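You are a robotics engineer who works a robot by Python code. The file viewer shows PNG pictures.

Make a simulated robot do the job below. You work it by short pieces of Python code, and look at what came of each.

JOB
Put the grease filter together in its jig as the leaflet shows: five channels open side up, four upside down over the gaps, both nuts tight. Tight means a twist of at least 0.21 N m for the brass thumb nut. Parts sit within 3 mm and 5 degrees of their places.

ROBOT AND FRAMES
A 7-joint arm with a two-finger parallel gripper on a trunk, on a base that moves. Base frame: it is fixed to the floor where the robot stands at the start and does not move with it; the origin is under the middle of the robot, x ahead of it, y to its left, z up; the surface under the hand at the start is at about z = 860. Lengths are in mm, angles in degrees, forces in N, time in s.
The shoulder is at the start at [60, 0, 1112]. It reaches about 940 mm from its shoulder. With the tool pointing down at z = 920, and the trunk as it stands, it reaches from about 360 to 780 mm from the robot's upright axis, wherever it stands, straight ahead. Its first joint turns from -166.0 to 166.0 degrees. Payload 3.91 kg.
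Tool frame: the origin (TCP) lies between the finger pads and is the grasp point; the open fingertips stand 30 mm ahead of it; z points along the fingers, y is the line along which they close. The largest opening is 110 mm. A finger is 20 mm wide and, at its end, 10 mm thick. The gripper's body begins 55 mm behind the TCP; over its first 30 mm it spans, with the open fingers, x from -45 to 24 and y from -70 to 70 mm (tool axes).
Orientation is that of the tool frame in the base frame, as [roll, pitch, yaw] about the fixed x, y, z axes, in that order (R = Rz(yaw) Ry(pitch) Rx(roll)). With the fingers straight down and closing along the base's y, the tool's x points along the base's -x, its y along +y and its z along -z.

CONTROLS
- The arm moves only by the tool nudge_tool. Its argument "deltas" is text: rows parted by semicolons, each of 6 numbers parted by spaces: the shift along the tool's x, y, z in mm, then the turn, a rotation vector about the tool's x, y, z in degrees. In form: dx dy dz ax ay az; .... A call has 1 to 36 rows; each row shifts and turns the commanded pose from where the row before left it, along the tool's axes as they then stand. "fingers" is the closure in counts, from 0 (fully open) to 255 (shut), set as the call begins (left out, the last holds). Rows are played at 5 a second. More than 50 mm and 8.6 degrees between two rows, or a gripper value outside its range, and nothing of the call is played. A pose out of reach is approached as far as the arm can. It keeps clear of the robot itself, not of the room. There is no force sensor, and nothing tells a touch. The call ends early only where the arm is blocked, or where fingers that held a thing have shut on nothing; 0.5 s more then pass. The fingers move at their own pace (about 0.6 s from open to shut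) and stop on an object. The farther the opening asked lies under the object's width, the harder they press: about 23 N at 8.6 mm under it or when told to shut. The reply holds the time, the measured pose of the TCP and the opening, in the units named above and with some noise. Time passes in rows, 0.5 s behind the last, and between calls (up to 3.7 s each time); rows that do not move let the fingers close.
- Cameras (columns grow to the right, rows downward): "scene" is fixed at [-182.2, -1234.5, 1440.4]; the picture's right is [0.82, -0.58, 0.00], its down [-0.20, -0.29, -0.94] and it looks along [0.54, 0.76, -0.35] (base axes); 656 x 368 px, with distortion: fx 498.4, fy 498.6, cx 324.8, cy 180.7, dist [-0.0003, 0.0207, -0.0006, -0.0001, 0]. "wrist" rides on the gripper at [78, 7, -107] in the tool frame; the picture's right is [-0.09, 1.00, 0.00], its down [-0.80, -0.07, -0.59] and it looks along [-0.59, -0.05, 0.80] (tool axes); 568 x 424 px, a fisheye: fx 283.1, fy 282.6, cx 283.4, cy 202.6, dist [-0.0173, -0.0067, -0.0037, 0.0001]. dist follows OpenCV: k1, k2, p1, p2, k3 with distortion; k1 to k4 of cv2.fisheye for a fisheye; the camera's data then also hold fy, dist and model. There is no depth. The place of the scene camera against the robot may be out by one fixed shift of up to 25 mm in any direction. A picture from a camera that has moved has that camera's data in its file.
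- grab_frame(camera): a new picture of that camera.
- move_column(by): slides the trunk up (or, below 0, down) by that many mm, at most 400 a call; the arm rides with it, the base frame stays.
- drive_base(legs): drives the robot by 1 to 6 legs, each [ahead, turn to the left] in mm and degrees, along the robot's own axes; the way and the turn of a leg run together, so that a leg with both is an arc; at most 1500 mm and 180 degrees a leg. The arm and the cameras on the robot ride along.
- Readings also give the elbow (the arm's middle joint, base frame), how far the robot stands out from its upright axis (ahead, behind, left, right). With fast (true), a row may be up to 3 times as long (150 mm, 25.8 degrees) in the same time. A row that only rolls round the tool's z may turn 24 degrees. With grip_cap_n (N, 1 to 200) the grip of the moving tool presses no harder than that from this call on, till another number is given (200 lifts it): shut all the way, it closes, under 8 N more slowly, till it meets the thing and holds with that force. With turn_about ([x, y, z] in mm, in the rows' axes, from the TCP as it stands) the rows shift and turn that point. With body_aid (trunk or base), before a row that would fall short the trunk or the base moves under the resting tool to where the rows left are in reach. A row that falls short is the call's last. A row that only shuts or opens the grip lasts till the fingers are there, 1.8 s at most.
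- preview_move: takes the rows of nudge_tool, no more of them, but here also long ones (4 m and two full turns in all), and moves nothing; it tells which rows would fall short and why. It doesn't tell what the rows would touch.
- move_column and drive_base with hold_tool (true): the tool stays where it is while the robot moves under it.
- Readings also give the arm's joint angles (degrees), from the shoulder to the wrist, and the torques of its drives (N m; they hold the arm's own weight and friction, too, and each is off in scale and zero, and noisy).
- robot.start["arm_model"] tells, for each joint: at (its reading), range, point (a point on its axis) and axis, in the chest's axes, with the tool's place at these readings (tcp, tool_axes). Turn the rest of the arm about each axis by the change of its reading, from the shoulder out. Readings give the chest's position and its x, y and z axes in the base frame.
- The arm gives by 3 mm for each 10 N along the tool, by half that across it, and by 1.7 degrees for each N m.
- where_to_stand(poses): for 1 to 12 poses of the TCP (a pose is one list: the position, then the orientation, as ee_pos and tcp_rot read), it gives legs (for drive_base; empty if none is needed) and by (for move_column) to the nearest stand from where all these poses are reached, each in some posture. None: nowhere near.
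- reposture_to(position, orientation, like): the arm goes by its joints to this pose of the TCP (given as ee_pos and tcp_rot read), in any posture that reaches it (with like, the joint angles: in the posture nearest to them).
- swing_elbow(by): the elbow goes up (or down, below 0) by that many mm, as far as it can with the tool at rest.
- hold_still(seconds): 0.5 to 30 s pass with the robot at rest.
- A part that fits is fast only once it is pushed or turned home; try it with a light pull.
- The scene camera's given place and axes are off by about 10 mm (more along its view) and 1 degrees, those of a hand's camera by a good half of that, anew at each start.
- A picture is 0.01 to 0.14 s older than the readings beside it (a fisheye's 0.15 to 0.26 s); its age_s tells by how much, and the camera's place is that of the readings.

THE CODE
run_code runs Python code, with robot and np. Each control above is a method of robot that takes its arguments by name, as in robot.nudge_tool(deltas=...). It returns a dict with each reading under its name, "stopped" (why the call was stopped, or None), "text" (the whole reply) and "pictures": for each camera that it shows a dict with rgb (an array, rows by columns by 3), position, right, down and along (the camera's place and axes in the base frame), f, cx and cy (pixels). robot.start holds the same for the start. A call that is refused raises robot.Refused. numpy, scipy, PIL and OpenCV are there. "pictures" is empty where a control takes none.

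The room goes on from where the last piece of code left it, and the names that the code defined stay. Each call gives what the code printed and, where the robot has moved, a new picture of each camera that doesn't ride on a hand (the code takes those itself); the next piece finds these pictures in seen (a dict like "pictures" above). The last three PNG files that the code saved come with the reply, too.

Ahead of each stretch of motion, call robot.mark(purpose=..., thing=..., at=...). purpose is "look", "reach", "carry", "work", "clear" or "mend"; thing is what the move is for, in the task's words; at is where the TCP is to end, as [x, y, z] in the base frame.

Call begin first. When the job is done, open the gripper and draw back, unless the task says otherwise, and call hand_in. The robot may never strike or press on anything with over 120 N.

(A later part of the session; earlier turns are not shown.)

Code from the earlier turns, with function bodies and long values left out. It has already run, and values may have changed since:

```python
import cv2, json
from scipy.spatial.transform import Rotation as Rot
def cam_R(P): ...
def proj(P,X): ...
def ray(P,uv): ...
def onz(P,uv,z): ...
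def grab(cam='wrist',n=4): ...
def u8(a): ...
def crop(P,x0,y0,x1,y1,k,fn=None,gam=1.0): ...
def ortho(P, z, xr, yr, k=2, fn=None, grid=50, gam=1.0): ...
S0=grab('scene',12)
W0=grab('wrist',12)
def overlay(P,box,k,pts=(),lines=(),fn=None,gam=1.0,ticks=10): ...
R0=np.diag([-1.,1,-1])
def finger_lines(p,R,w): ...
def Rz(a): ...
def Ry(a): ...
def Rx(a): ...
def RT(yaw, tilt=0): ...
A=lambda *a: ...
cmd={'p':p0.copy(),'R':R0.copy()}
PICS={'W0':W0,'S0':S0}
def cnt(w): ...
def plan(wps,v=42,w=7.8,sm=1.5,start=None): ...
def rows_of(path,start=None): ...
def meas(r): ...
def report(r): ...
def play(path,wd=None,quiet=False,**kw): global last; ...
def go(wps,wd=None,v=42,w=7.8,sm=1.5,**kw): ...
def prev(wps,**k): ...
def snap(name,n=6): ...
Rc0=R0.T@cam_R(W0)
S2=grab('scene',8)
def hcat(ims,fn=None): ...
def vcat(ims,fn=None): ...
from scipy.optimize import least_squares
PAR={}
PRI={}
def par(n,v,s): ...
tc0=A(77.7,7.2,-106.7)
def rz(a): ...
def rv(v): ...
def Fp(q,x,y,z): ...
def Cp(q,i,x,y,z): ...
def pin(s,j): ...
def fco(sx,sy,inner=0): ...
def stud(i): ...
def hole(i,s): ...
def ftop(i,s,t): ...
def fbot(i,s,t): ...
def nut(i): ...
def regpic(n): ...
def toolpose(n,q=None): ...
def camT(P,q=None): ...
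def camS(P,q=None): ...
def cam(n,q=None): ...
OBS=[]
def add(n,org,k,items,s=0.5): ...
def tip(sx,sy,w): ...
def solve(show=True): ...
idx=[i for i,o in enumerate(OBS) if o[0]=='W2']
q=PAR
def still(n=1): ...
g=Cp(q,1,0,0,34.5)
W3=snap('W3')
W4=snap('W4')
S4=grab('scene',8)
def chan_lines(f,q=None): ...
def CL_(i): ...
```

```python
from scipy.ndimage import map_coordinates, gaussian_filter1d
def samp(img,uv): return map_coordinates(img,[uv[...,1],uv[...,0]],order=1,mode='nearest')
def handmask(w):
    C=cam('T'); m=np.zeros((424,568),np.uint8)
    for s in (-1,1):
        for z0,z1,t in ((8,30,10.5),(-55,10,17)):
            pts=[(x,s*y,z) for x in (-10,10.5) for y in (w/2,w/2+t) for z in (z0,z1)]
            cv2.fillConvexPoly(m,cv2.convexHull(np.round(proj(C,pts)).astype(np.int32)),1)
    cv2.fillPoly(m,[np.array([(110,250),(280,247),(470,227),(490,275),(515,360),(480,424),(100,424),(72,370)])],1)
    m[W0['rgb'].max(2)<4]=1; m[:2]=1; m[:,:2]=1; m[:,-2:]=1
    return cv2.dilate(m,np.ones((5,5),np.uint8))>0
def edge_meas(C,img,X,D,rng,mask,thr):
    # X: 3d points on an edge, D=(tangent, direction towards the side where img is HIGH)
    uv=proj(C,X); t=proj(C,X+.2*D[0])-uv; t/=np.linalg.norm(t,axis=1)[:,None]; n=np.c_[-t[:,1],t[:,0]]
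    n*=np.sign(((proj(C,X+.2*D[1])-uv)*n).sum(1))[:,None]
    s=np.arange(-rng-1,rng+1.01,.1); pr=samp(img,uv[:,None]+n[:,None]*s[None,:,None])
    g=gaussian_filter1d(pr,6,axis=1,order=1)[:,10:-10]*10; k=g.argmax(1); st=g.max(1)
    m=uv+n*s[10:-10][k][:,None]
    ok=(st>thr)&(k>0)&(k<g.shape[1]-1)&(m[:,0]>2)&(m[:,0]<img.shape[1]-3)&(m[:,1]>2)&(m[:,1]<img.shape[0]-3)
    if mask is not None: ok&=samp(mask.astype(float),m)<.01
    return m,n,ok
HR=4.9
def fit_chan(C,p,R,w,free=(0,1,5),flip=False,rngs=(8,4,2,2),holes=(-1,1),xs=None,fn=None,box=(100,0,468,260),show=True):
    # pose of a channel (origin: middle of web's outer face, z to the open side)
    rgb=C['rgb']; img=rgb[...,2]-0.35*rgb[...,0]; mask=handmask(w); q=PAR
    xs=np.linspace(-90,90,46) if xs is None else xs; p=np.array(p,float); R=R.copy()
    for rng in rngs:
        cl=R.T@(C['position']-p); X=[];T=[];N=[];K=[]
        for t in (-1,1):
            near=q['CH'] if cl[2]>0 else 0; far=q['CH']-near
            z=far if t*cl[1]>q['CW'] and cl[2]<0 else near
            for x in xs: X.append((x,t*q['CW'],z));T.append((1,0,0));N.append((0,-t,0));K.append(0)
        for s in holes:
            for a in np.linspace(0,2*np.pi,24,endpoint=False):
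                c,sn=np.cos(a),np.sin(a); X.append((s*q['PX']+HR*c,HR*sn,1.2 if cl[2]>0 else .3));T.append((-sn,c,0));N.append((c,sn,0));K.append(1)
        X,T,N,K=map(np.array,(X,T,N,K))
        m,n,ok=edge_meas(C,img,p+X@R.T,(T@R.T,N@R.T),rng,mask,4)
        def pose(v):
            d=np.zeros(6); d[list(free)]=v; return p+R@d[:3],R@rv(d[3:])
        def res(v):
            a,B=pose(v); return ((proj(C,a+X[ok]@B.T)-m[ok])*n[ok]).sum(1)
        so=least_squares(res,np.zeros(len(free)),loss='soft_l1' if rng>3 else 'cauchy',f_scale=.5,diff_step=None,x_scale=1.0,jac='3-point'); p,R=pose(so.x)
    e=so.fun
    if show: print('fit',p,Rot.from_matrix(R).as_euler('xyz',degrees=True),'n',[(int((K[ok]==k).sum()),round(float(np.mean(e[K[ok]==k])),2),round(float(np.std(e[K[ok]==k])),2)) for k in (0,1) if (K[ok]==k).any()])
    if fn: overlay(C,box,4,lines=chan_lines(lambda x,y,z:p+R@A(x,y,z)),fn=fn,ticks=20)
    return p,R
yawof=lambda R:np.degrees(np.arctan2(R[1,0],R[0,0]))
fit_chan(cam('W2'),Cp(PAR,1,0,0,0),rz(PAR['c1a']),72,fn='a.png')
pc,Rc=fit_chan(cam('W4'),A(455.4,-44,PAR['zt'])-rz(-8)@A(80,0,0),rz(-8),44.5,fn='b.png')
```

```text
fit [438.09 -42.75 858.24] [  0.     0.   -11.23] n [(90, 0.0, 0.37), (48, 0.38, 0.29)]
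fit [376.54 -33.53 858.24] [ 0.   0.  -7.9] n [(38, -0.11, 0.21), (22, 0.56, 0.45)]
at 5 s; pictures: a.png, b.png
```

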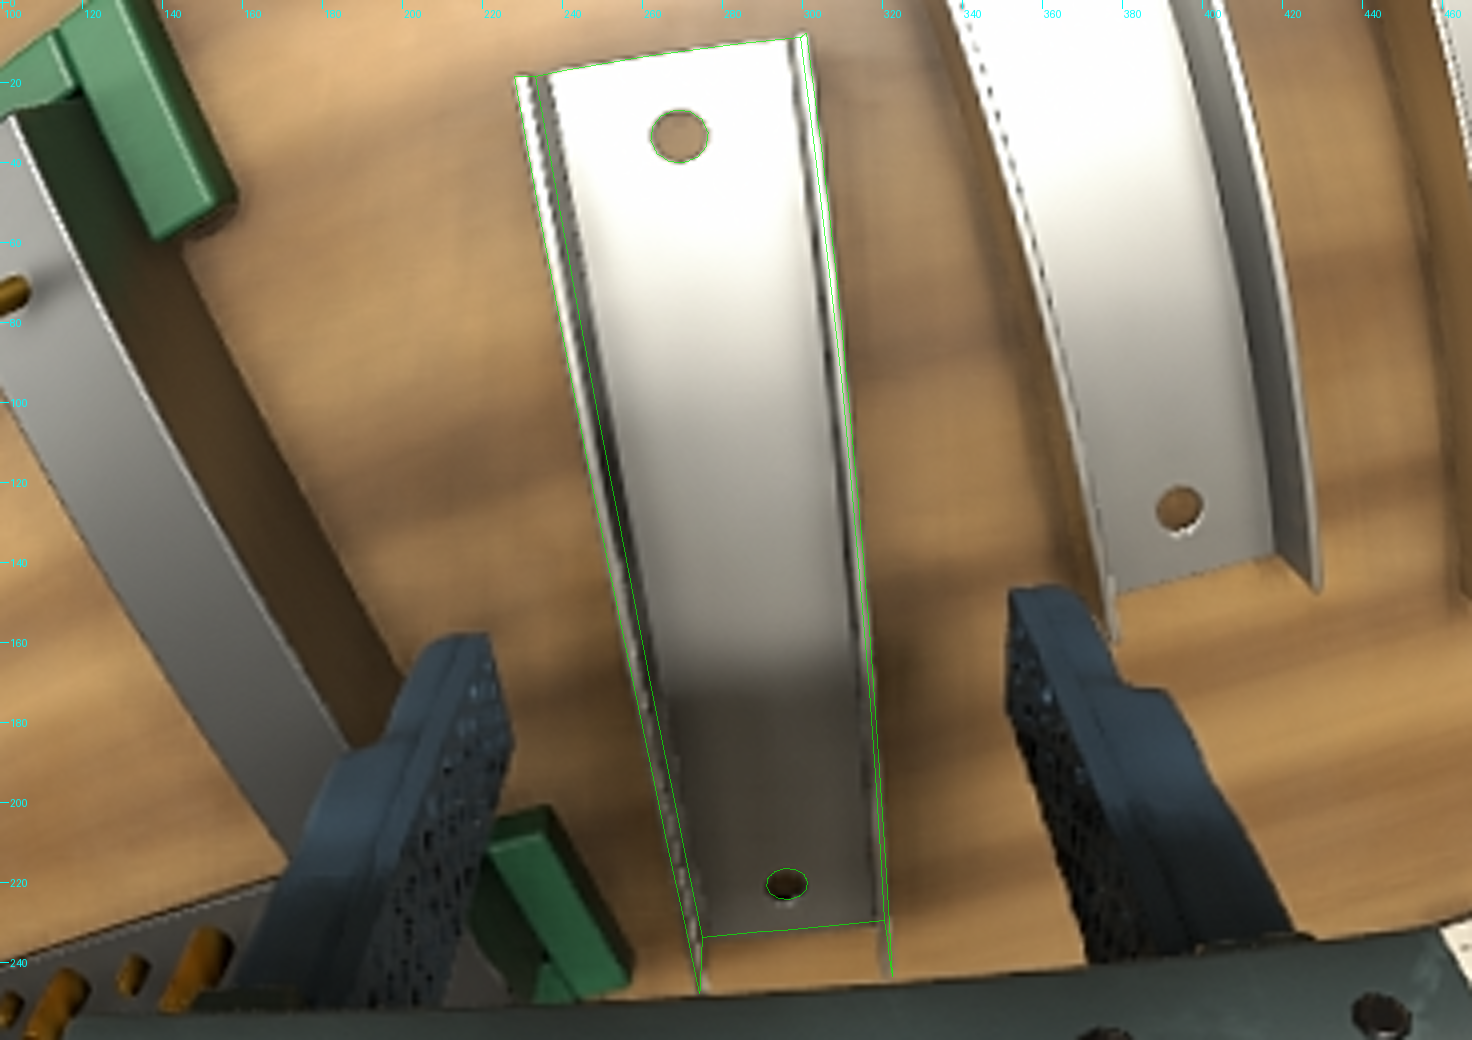

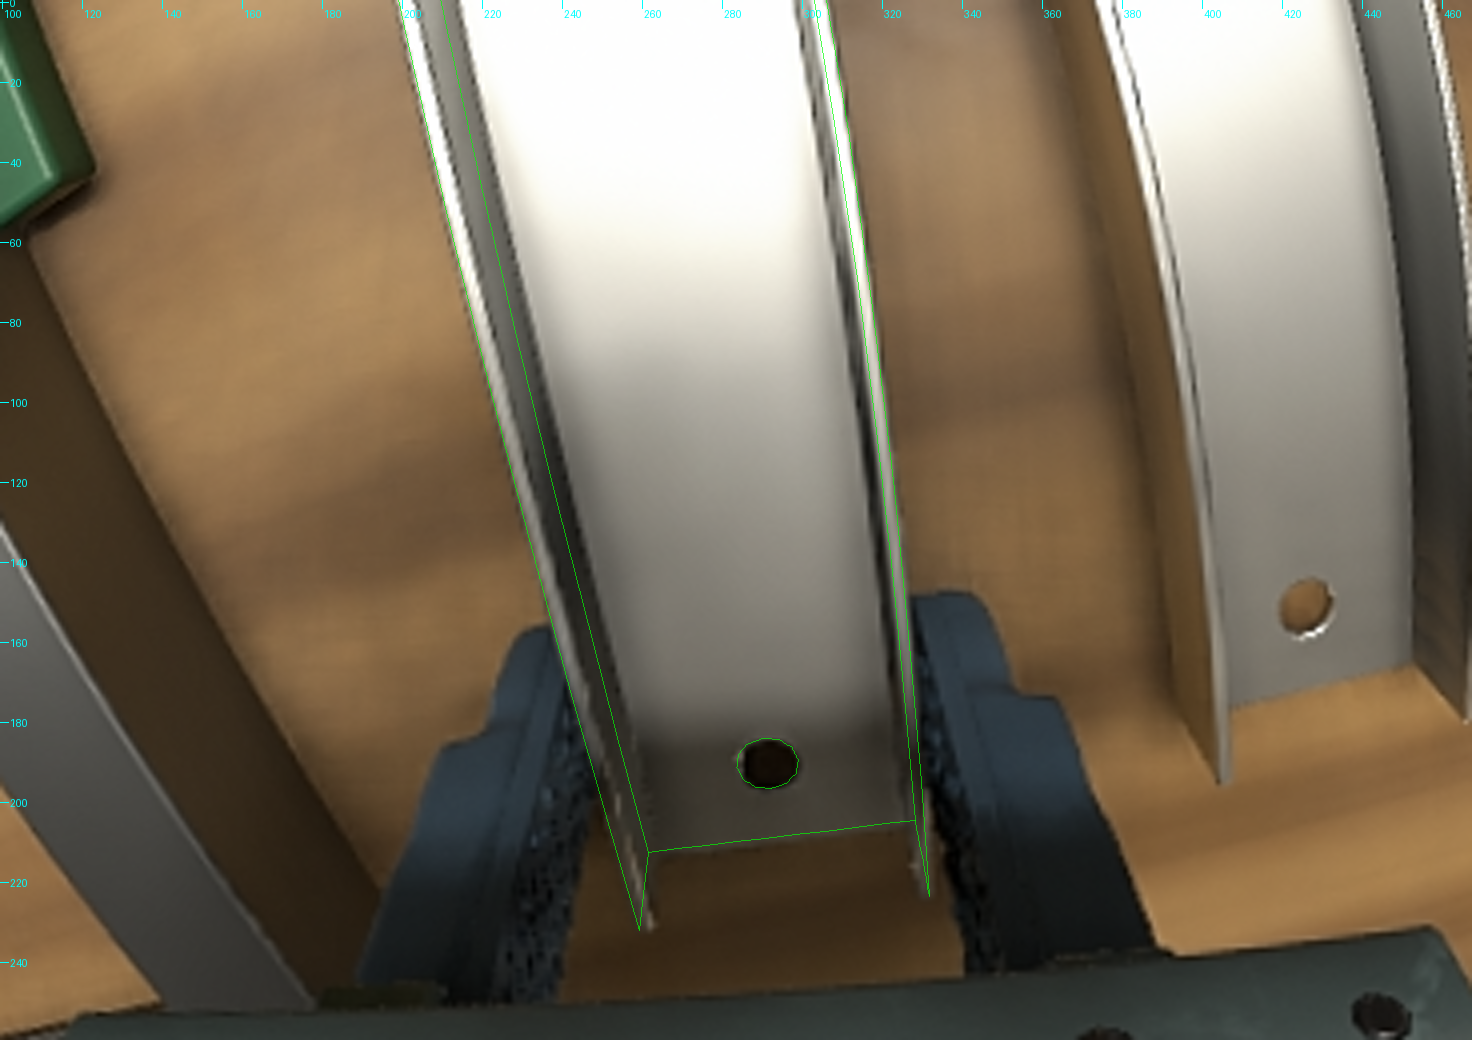

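```python
HR=4.65
g=pc+A(0,0,35); Rg=RT(yawof(Rc))
robot.mark(purpose='mend',thing='first channel',at=g.tolist())
play(still(1)+plan([(g,Rg,25)]),wd=60)
snap('W5')
p5,R5=fit_chan(cam('W5'),pc,Rc,60,fn='a.png')
tp,tR=toolpose('W5'); print(tR.T@(p5-tp))
if np.abs((tR.T@(p5-tp))[:2]).max()<4:
    play(still(1),wd=0); snap('W6')
    p6,R6=fit_chan(cam('W6'),p5,R5,43,fn='b.png')
    tp,tR=toolpose('W6'); print(tR.T@(p6-tp), yawof(R6)-yawof(tR@R0))
```

```text
t 7.0 pos [376.8 -33.4 893.1] err [ 0.3  0.1 -0.1] roterr [-0.   0.  -0.2] w 60.4 stop None
   q [6.8, 27.3, 0.9, 140.6, -2.3, 12.1, 4.3] tau [0.52, -14.48, -0.36, -2.67, -0.04, 0.12, 0.01] elbow [268.1, -25.5, 1433.0] chest z 1111.6
fit [373.03 -33.28 858.24] [ 0.    0.   -7.62] n [(65, 0.07, 0.52), (24, -0.26, 0.17)]
[ 3.87 -0.38 34.72]
t 8.0 pos [376.7 -33.3 893. ] err [ 0.2  0.2 -0.2] roterr [-0.   0.  -0.2] w 43.4 stop None
   q [6.8, 27.3, 0.9, 140.6, -2.3, 12.1, 4.3] tau [0.11, -13.8, -0.2, -2.76, 0.04, -0.09, 0.06] elbow [268.1, -25.5, 1433.0] chest z 1111.6
fit [376.37 -33.71 858.24] [ 0.    0.   -7.76] n [(43, 0.12, 0.49), (24, -0.23, 0.18)]
[ 0.43 -0.4  34.66] 0.22327085290626414
at 8 s; pictures: scene, a.png, b.png
```

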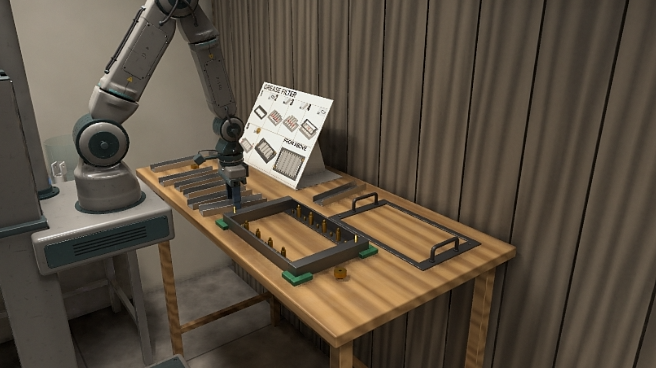

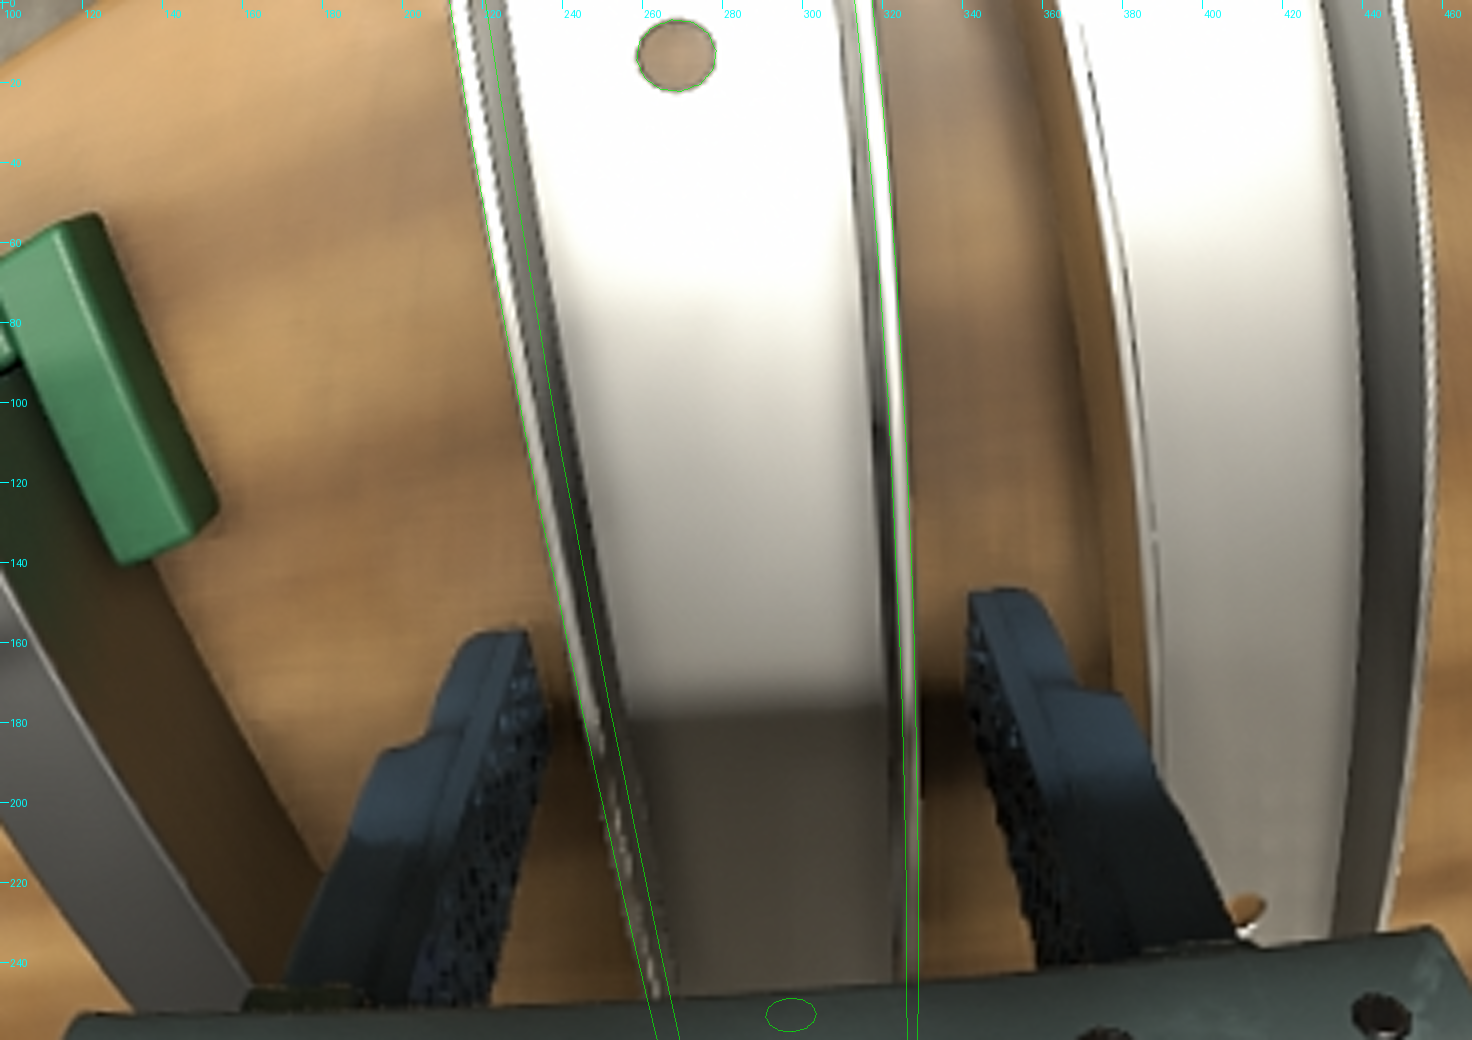

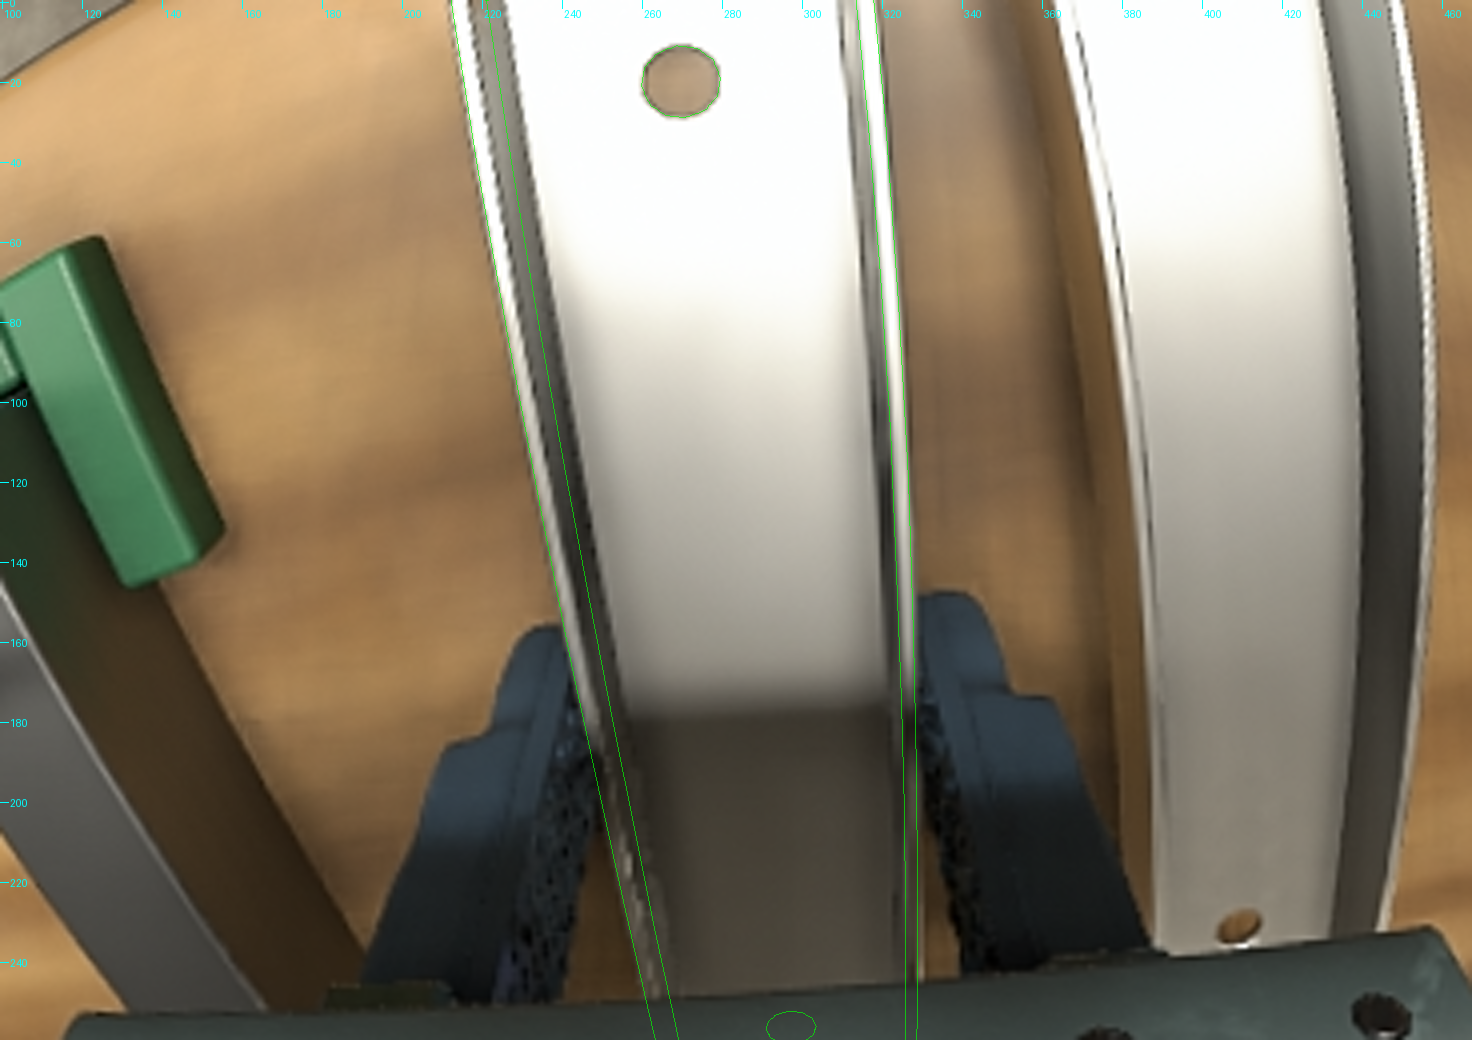

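```python
def settle(path,n=2): return path+[path[-1]]*n
def gos(wps,wd=None,v=42,w=7.8,sm=1.5,pre=0,**kw): return play(still(pre)+settle(plan(wps,v,w,sm)),wd,**kw)
def slot(j,z): return Fp(PAR,0,(4-j)*PAR['PP'],z)
Rf=RT(PAR['fa'])
robot.mark(purpose='carry',thing='first channel, open side up',at=slot(4,38).tolist())
gos([(cmd['p']+A(8,0,80),cmd['R'],35),(slot(4,112)+A(0,20,0),Rf),(slot(4,35+42),Rf,25)])
snap('W7')
def frame_pts(): return [stud(1)(PAR),stud(2)(PAR)]+[pin(s,j)(PAR) for s in (-1,1) for j in range(9)]+[fco(a,b,c)(PAR) for a in (-1,1) for b in (-1,1) for c in (0,1)]
overlay(cam('W7'),(20,0,290,280),6,pts=frame_pts(),fn='a.png',gam=.8)
overlay(cam('W7'),(270,0,540,280),6,pts=frame_pts(),fn='b.png',gam=.8)
S7=grab('scene',8); crop(S7,225,75,345,195,10,'c.png')
```

```text
t 11.0 pos [ 411.2 -290.1  934.5] err [ 0.6  0.3 -0.7] roterr [ 0.1  -0.2  -0.22] w 43.4 stop None
   q [40.0, 32.3, 0.4, 115.0, -0.1, 32.7, -40.1] tau [0.22, -18.83, -0.2, -4.89, 0.0, -0.09, 0.04] elbow [239.7, -148.5, 1411.2] chest z 1111.6
at 11 s; pictures: scene, a.png, b.png, c.png
```

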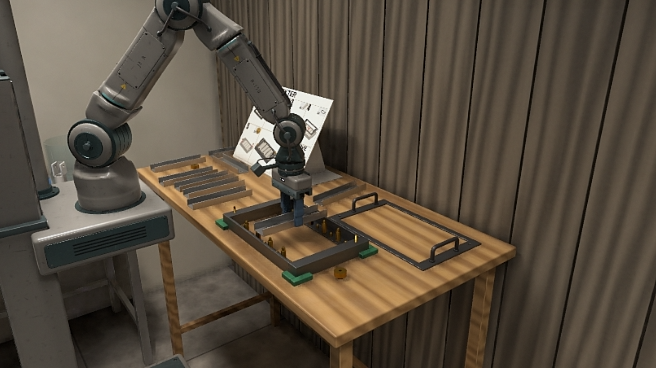

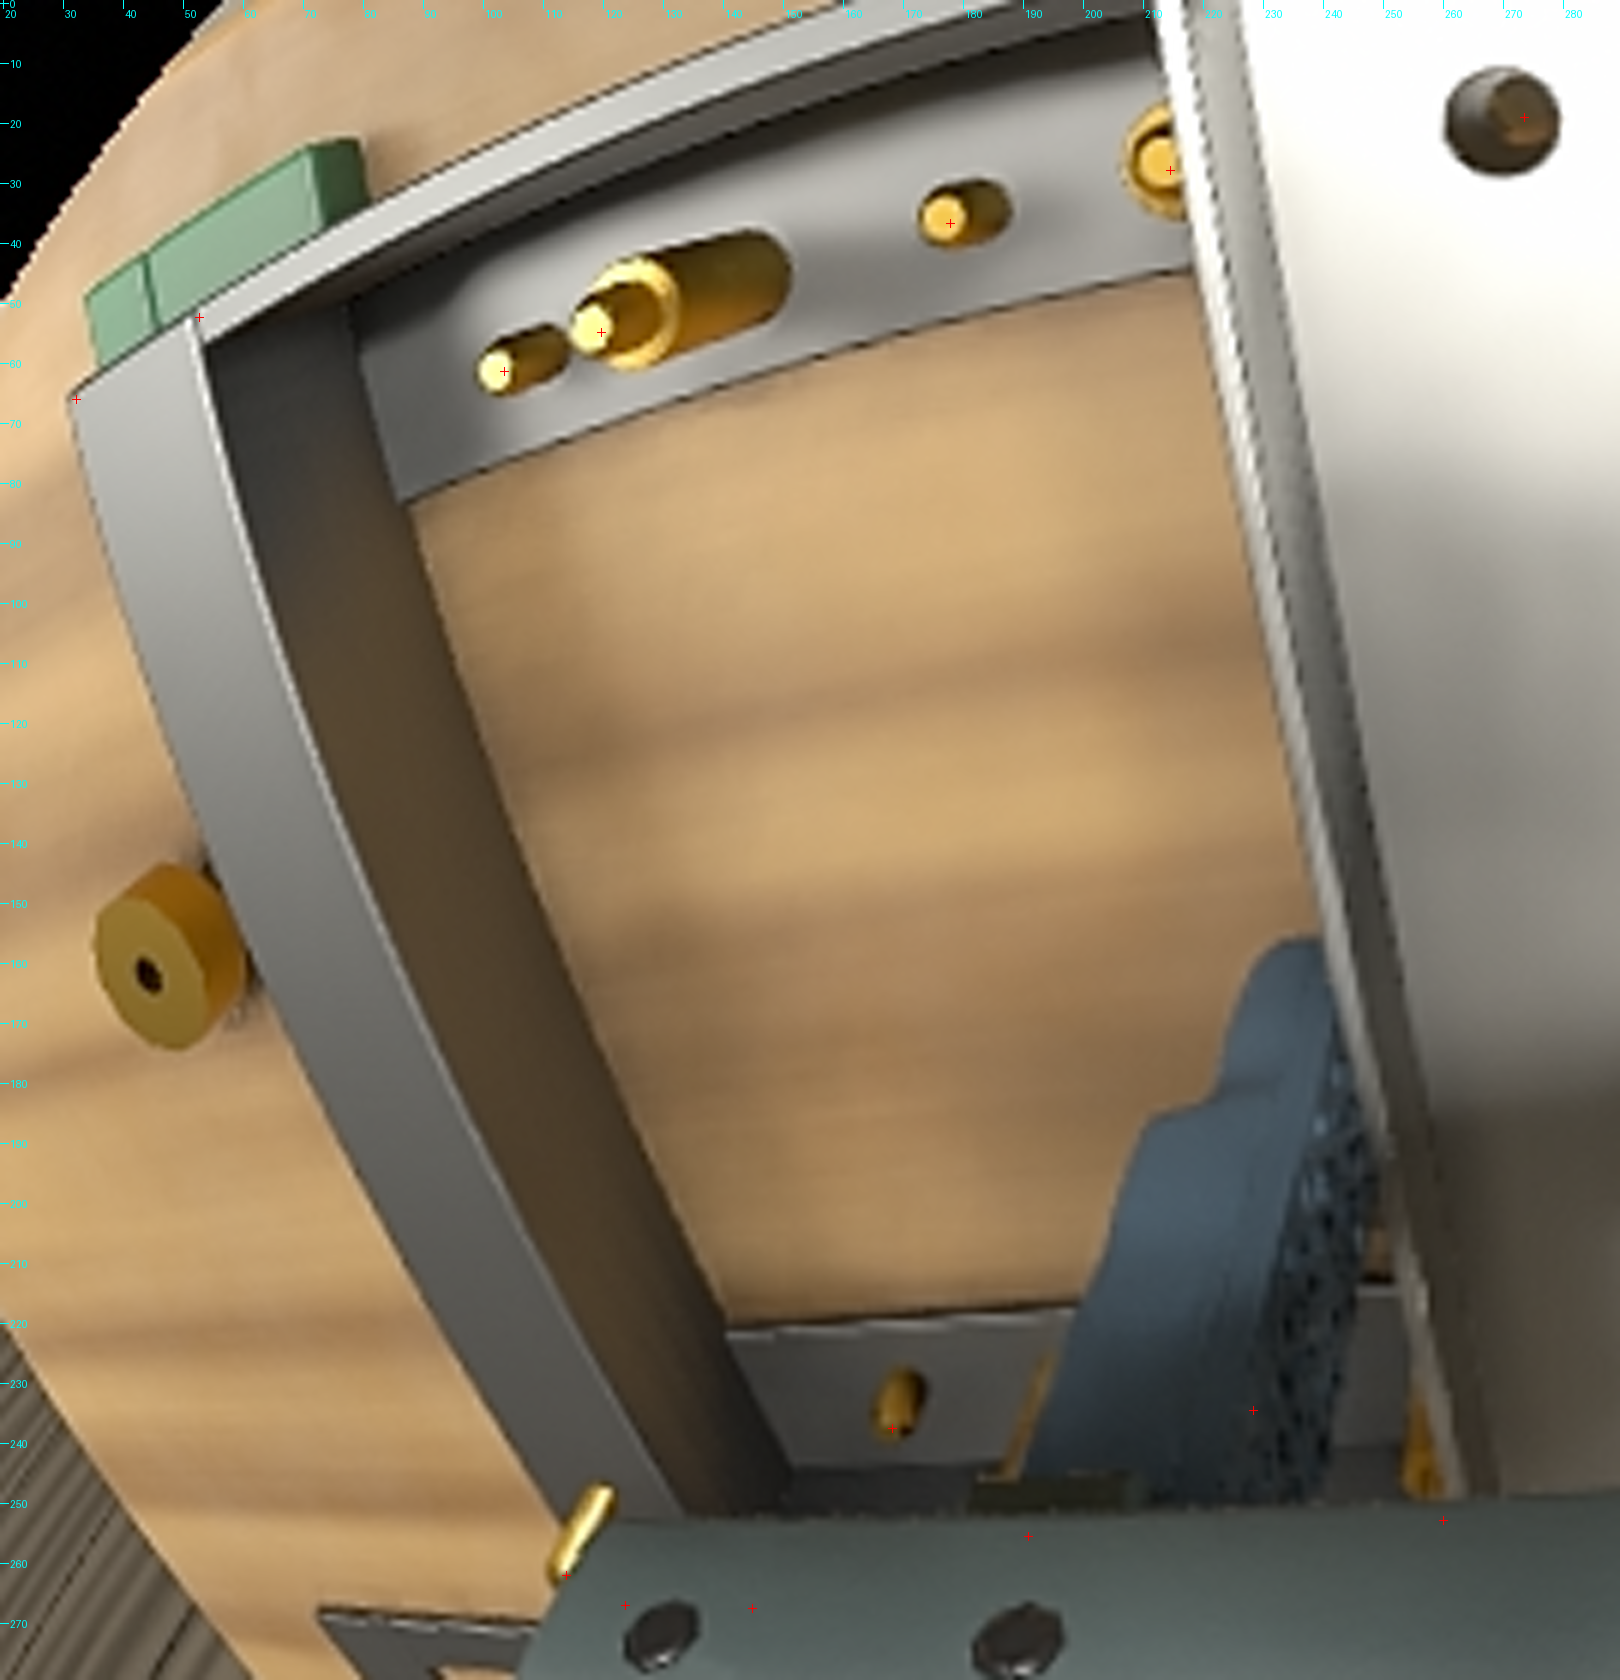

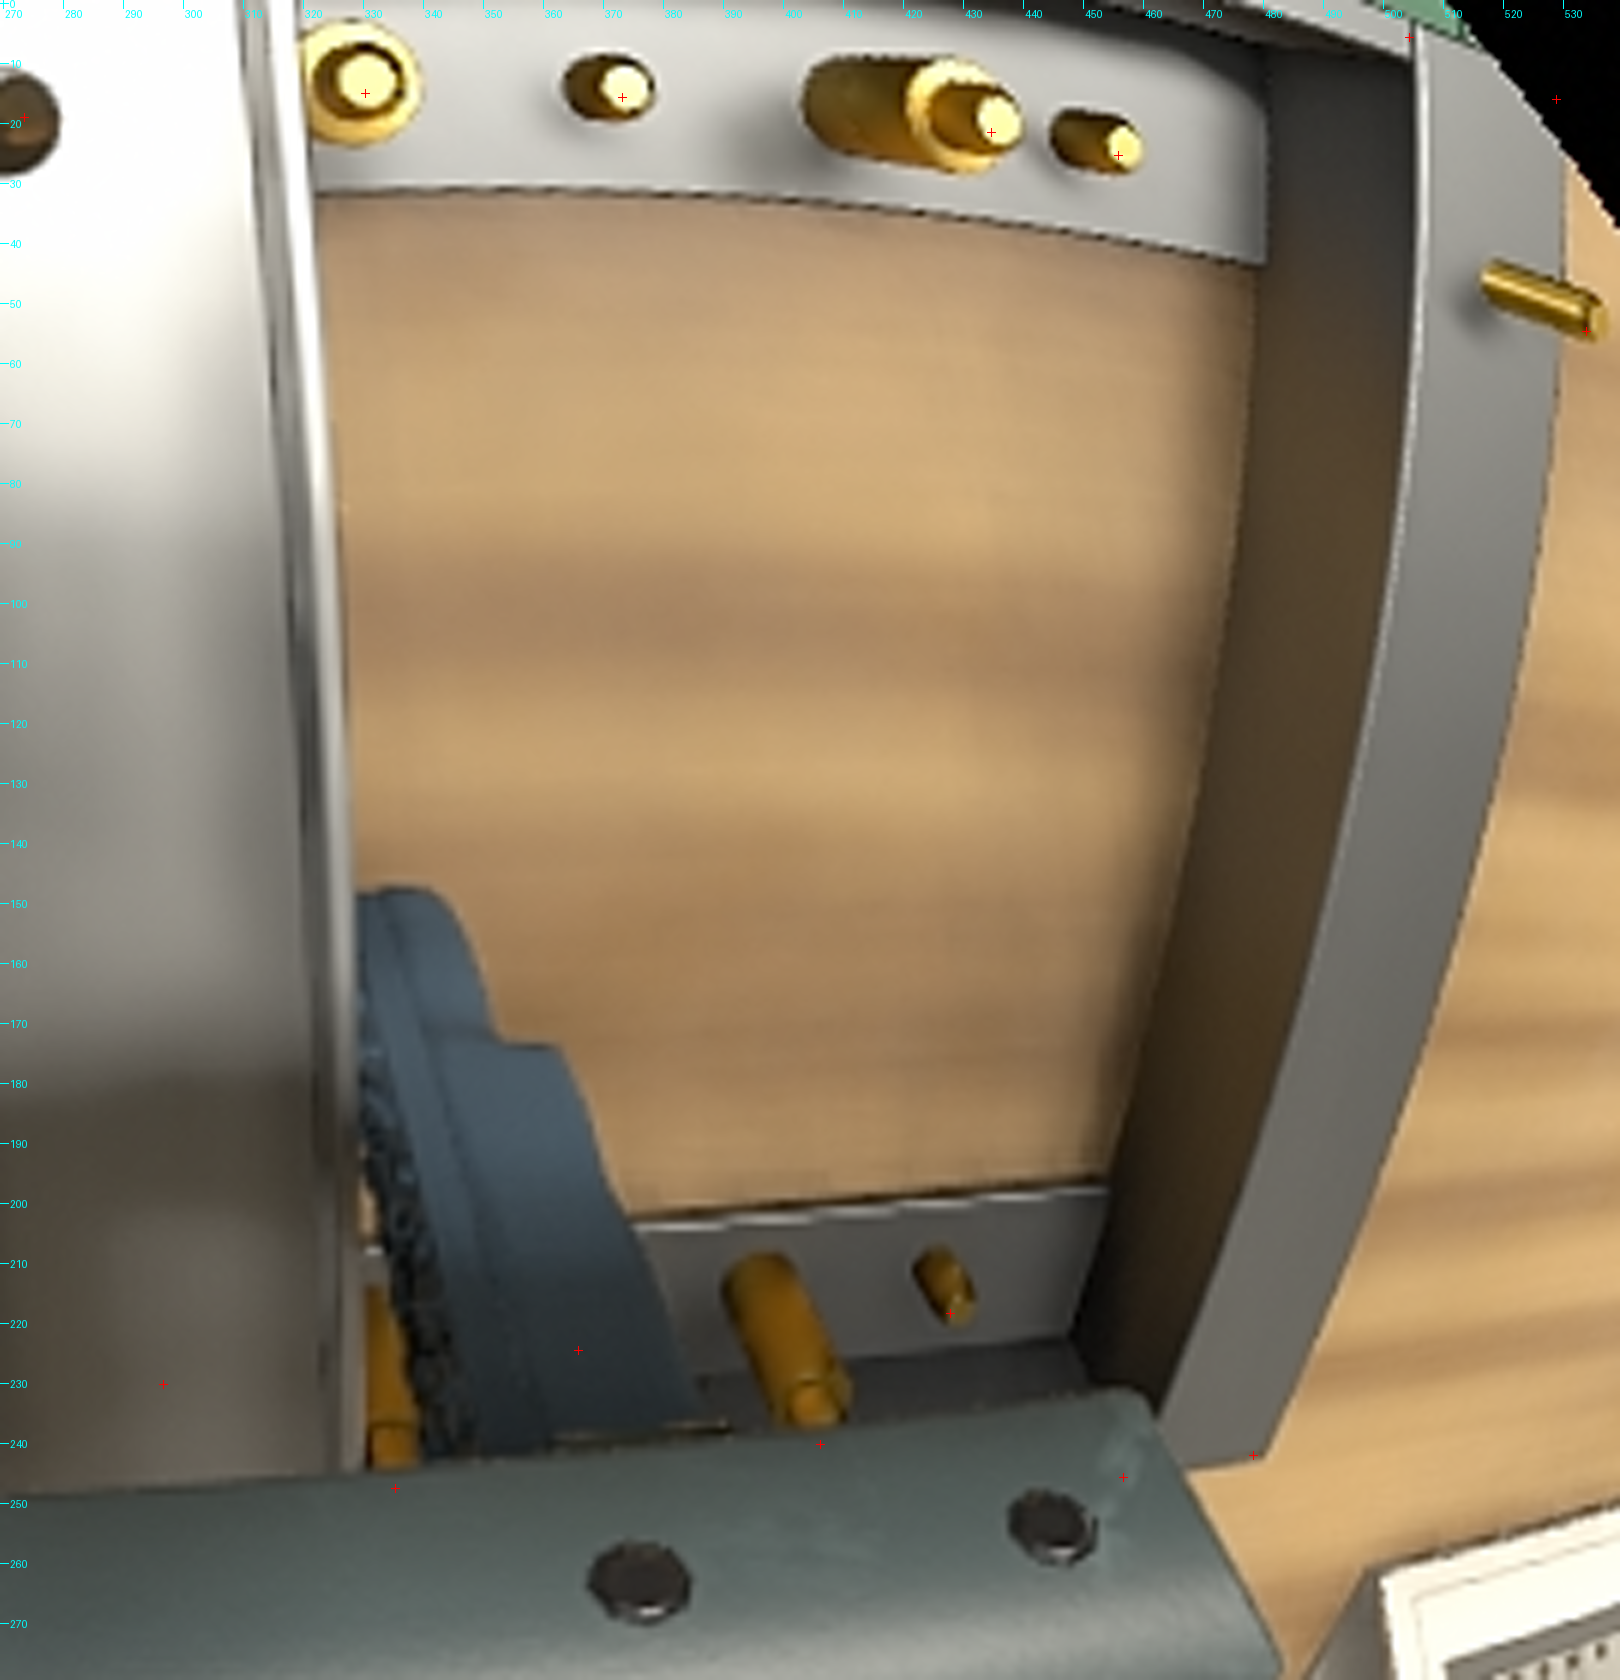

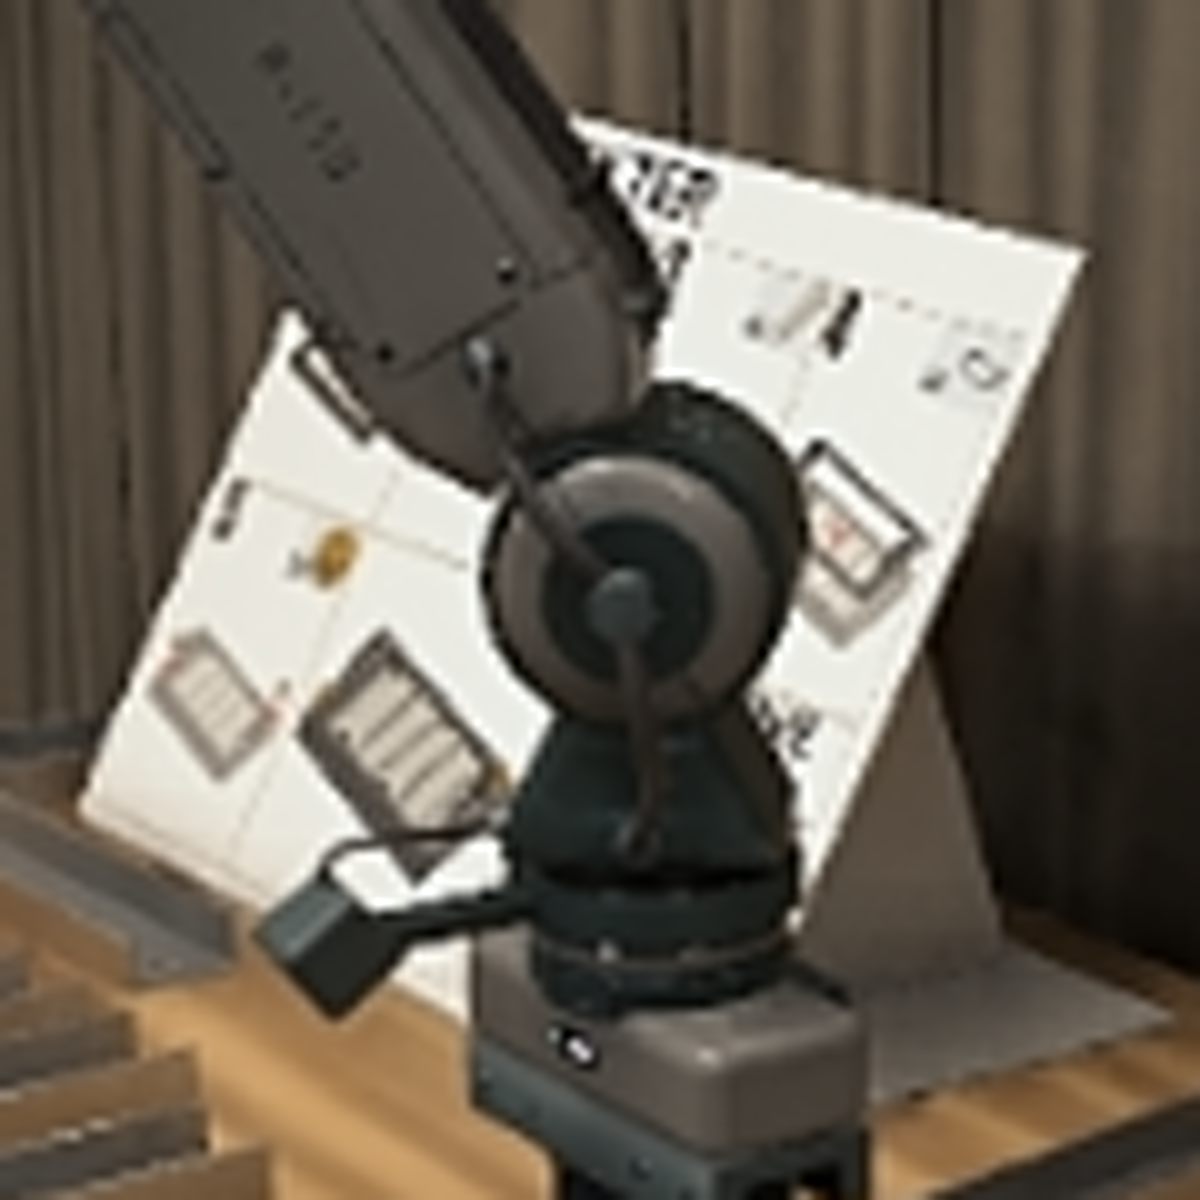

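```python
add('W7',(20,0),6,[(fco(-1,-1),(68,397)),(fco(-1,-1,1),(192,315)),(pin(-1,8),(496,370),.3),(pin(-1,7),(590,329),.3),(pin(-1,6),(943,217),.3),(pin(-1,5),(1163,162)),(nut(1),(148,974)),(stud(2),(558,1577),1),(pin(1,8),(890,1428),.8)])
add('W7',(270,0),6,[(pin(-1,3),(367,80),.3),(pin(-1,2),(624,88),.3),(pin(-1,1),(998,120),.3),(pin(-1,0),(1124,147),.3),(stud(1),(1596,320)),(pin(1,0),(957,1311),.8),(fco(1,1),(1264,1458))])
add('W4',(0,0),3,[(stud(1),(86,264)),(pin(-1,0),(95,291)),(fco(-1,1),(153,59))])
add('W4',(100,0),4,[(hole(2,1),(1307,609),.3),(ftop(2,1,-1),(1225,784))])
add('W6',(100,0),4,[(hole(2,1),(1239,927),.5)])
for n in ('W1','W2'):
    for k in 'xyz': PRI[n+'_t'+k]=(0,2.0); PRI[n+'_r'+k]=(0,.2)
solve()
def inhand(n,p,R,w,**k):
    return fit_chan(camT(PICS[n]),p,R,w,**k)
ph,Rh=inhand('W7',A(0,0,35),R0,43.4,free=(0,1,2,5))
tp,tR=toolpose('W7'); print(tp-cmd['p'],tp+tR@ph-slot(4,0),yawof(tR@Rh)-PAR['fa'])
# floor of the frame: its inner edge at the two ends
for uv in [(400/6+19.5,501/6-.5),(1266/6+269.5,263/6-.5),(726/6+19.5,1334/6-.5),(1106/6+269.5,1188/6-.5)]:
    print([ (z,(rz(-PAR['fa'])@(onz(cam('W7'),uv,PAR['zt']+z)-slot(4,0)))[:2]) for z in (2,3,4)])
```

```text
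tx=1.33(0.47) rx=0.64(0.08) Stx=-2.99(7.94) Srx=-0.52(0.31) ty=-0.12(0.30) ry=-0.73(0.10) Sty=-7.71(5.34) Sry=0.62(0.39) tz=-1.26(0.68) rz=0.72(0.11) Stz=6.10(8.22) Srz=-1.13(0.30) zt=858.77(0.92) fx=409.71(0.56) fy=-290.23(0.36) fa=0.76(0.11) FL=173.08(0.34) FW=102.69(0.24) BW=26.68(0.31) FH=31.00(0.59) PX=79.87(0.18) PP=28.94(0.06) H1=14.03(0.60) H2=37.13(0.63) SX=74.88(0.27) SY=159.64(0.35) SH=49.18(0.60) CL=94.71(0.24) CW=21.62(0.12) CH=18.45(0.27) PW=9.69(0.22) PZ=30.01(0.30) dW=0.01(0.29) NH=16.38(1.26) c1x=436.88(0.62) c1y=-42.81(0.38) c1a=-11.33(0.14) c2x=370.17(0.66) c2y=40.42(0.54) c2a=0.29(0.23) c3x=390.16(0.79) c3y=125.03(0.68) c3a=2.25(0.22) c4x=389.49(0.92) c4y=198.88(0.98) c4a=3.19(0.36) c5x=364.63(1.08) c5y=271.07(1.25) c5a=1.88(0.49) c6x=386.96(5.12) c6y=426.02(20.95) c6a=-0.55(12.65) c7x=531.63(1.33) c7y=305.67(1.17) c7a=91.99(0.43) c8x=613.04(4.65) c8y=443.58(21.62) c8a=3.37(12.71) c9x=670.00(40.00) c9y=-135.00(40.00) c9a=8.00(15.00) n1x=393.88(0.96) n1y=-508.63(1.45) n2x=415.47(1.67) n2y=344.52(2.96)
S0 rms 0.28 [] [0, 0, 0, 0, 0, 0]
T rms 0.27 [] [0, 0, 0, 0, 0, 0]
W0 rms 0.34 [(5, [-0.9, 1.8])] [0.06, 0.16, 0.32, -0.03, 0.02, 0.03]
W1 rms 0.30 [] [-1.11, -0.35, 0.65, 0.04, -0.08, 0.04]
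W2 rms 0.30 [] [-1.13, 0.26, 0.61, 0.11, -0.07, 0.1]
W4 rms 0.17 [] [-0.22, -0.21, 0.09, -0.03, 0.03, -0.01]
W6 rms 0.11 [] [0.09, -0.05, 0.08, 0.0, -0.01, -0.01]
W7 rms 0.21 [] [0.15, 0.13, -0.54, 0.02, -0.02, -0.06]
fit [ 0.49 -0.23 34.52] [180.    0.  179.7] n [(43, 0.11, 0.44), (24, -0.1, 0.2)]
[ 0.93 -0.06 -1.32] [ 1.43 -0.41 40.63] 0.07568299070801998
[(2, array([ -68.48, -145.56])), (3, array([ -68.53, -144.71])), (4, array([ -68.58, -143.87]))]
[(2, array([-68.87, 145.96])), (3, array([-68.92, 145.19])), (4, array([-68.97, 144.42]))]
[(2, array([  69.05, -146.18])), (3, array([  68.24, -145.34])), (4, array([  67.43, -144.49]))]
[(2, array([ 69.04, 144.99])), (3, array([ 68.23, 144.22])), (4, array([ 67.42, 143.46]))]
at 11 s; pictures: none, as the robot has not moved
```

```python
d=slot(4,2.0)-(tp+tR@ph); d[:2]*=0.8; g=cmd['p']+d
gos([(g+A(0,0,18),Rf,15),(g,Rf,6)])
snap('W8'); ph8,Rh8=inhand('W8',ph,Rh,43.4,free=(0,1,2,4,5))
overlay(cam('W8'),(0,0,568,280),3,pts=frame_pts(),fn='a.png',ticks=20)
S=grab('scene',6); overlay(S,(205,170,385,295),7,fn='b.png',gam=.8)
```

```text
t 12.7 pos [ 410.4 -289.5  896.8] err [0.9 0.5 0.2] roterr [ 0.   -0.3  -0.22] w 43.4 stop None
   q [40.1, 36.6, 0.4, 115.6, -0.2, 27.6, -40.1] tau [0.45, -18.96, -0.84, -3.26, -0.03, 0.45, 0.05] elbow [257.4, -163.3, 1394.4] chest z 1111.6
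fit [ 0.5  -0.13 33.38] [180.     0.85 179.61] n [(46, -0.0, 0.24), (24, -0.27, 0.24)]
at 13 s; pictures: scene, a.png, b.png
```

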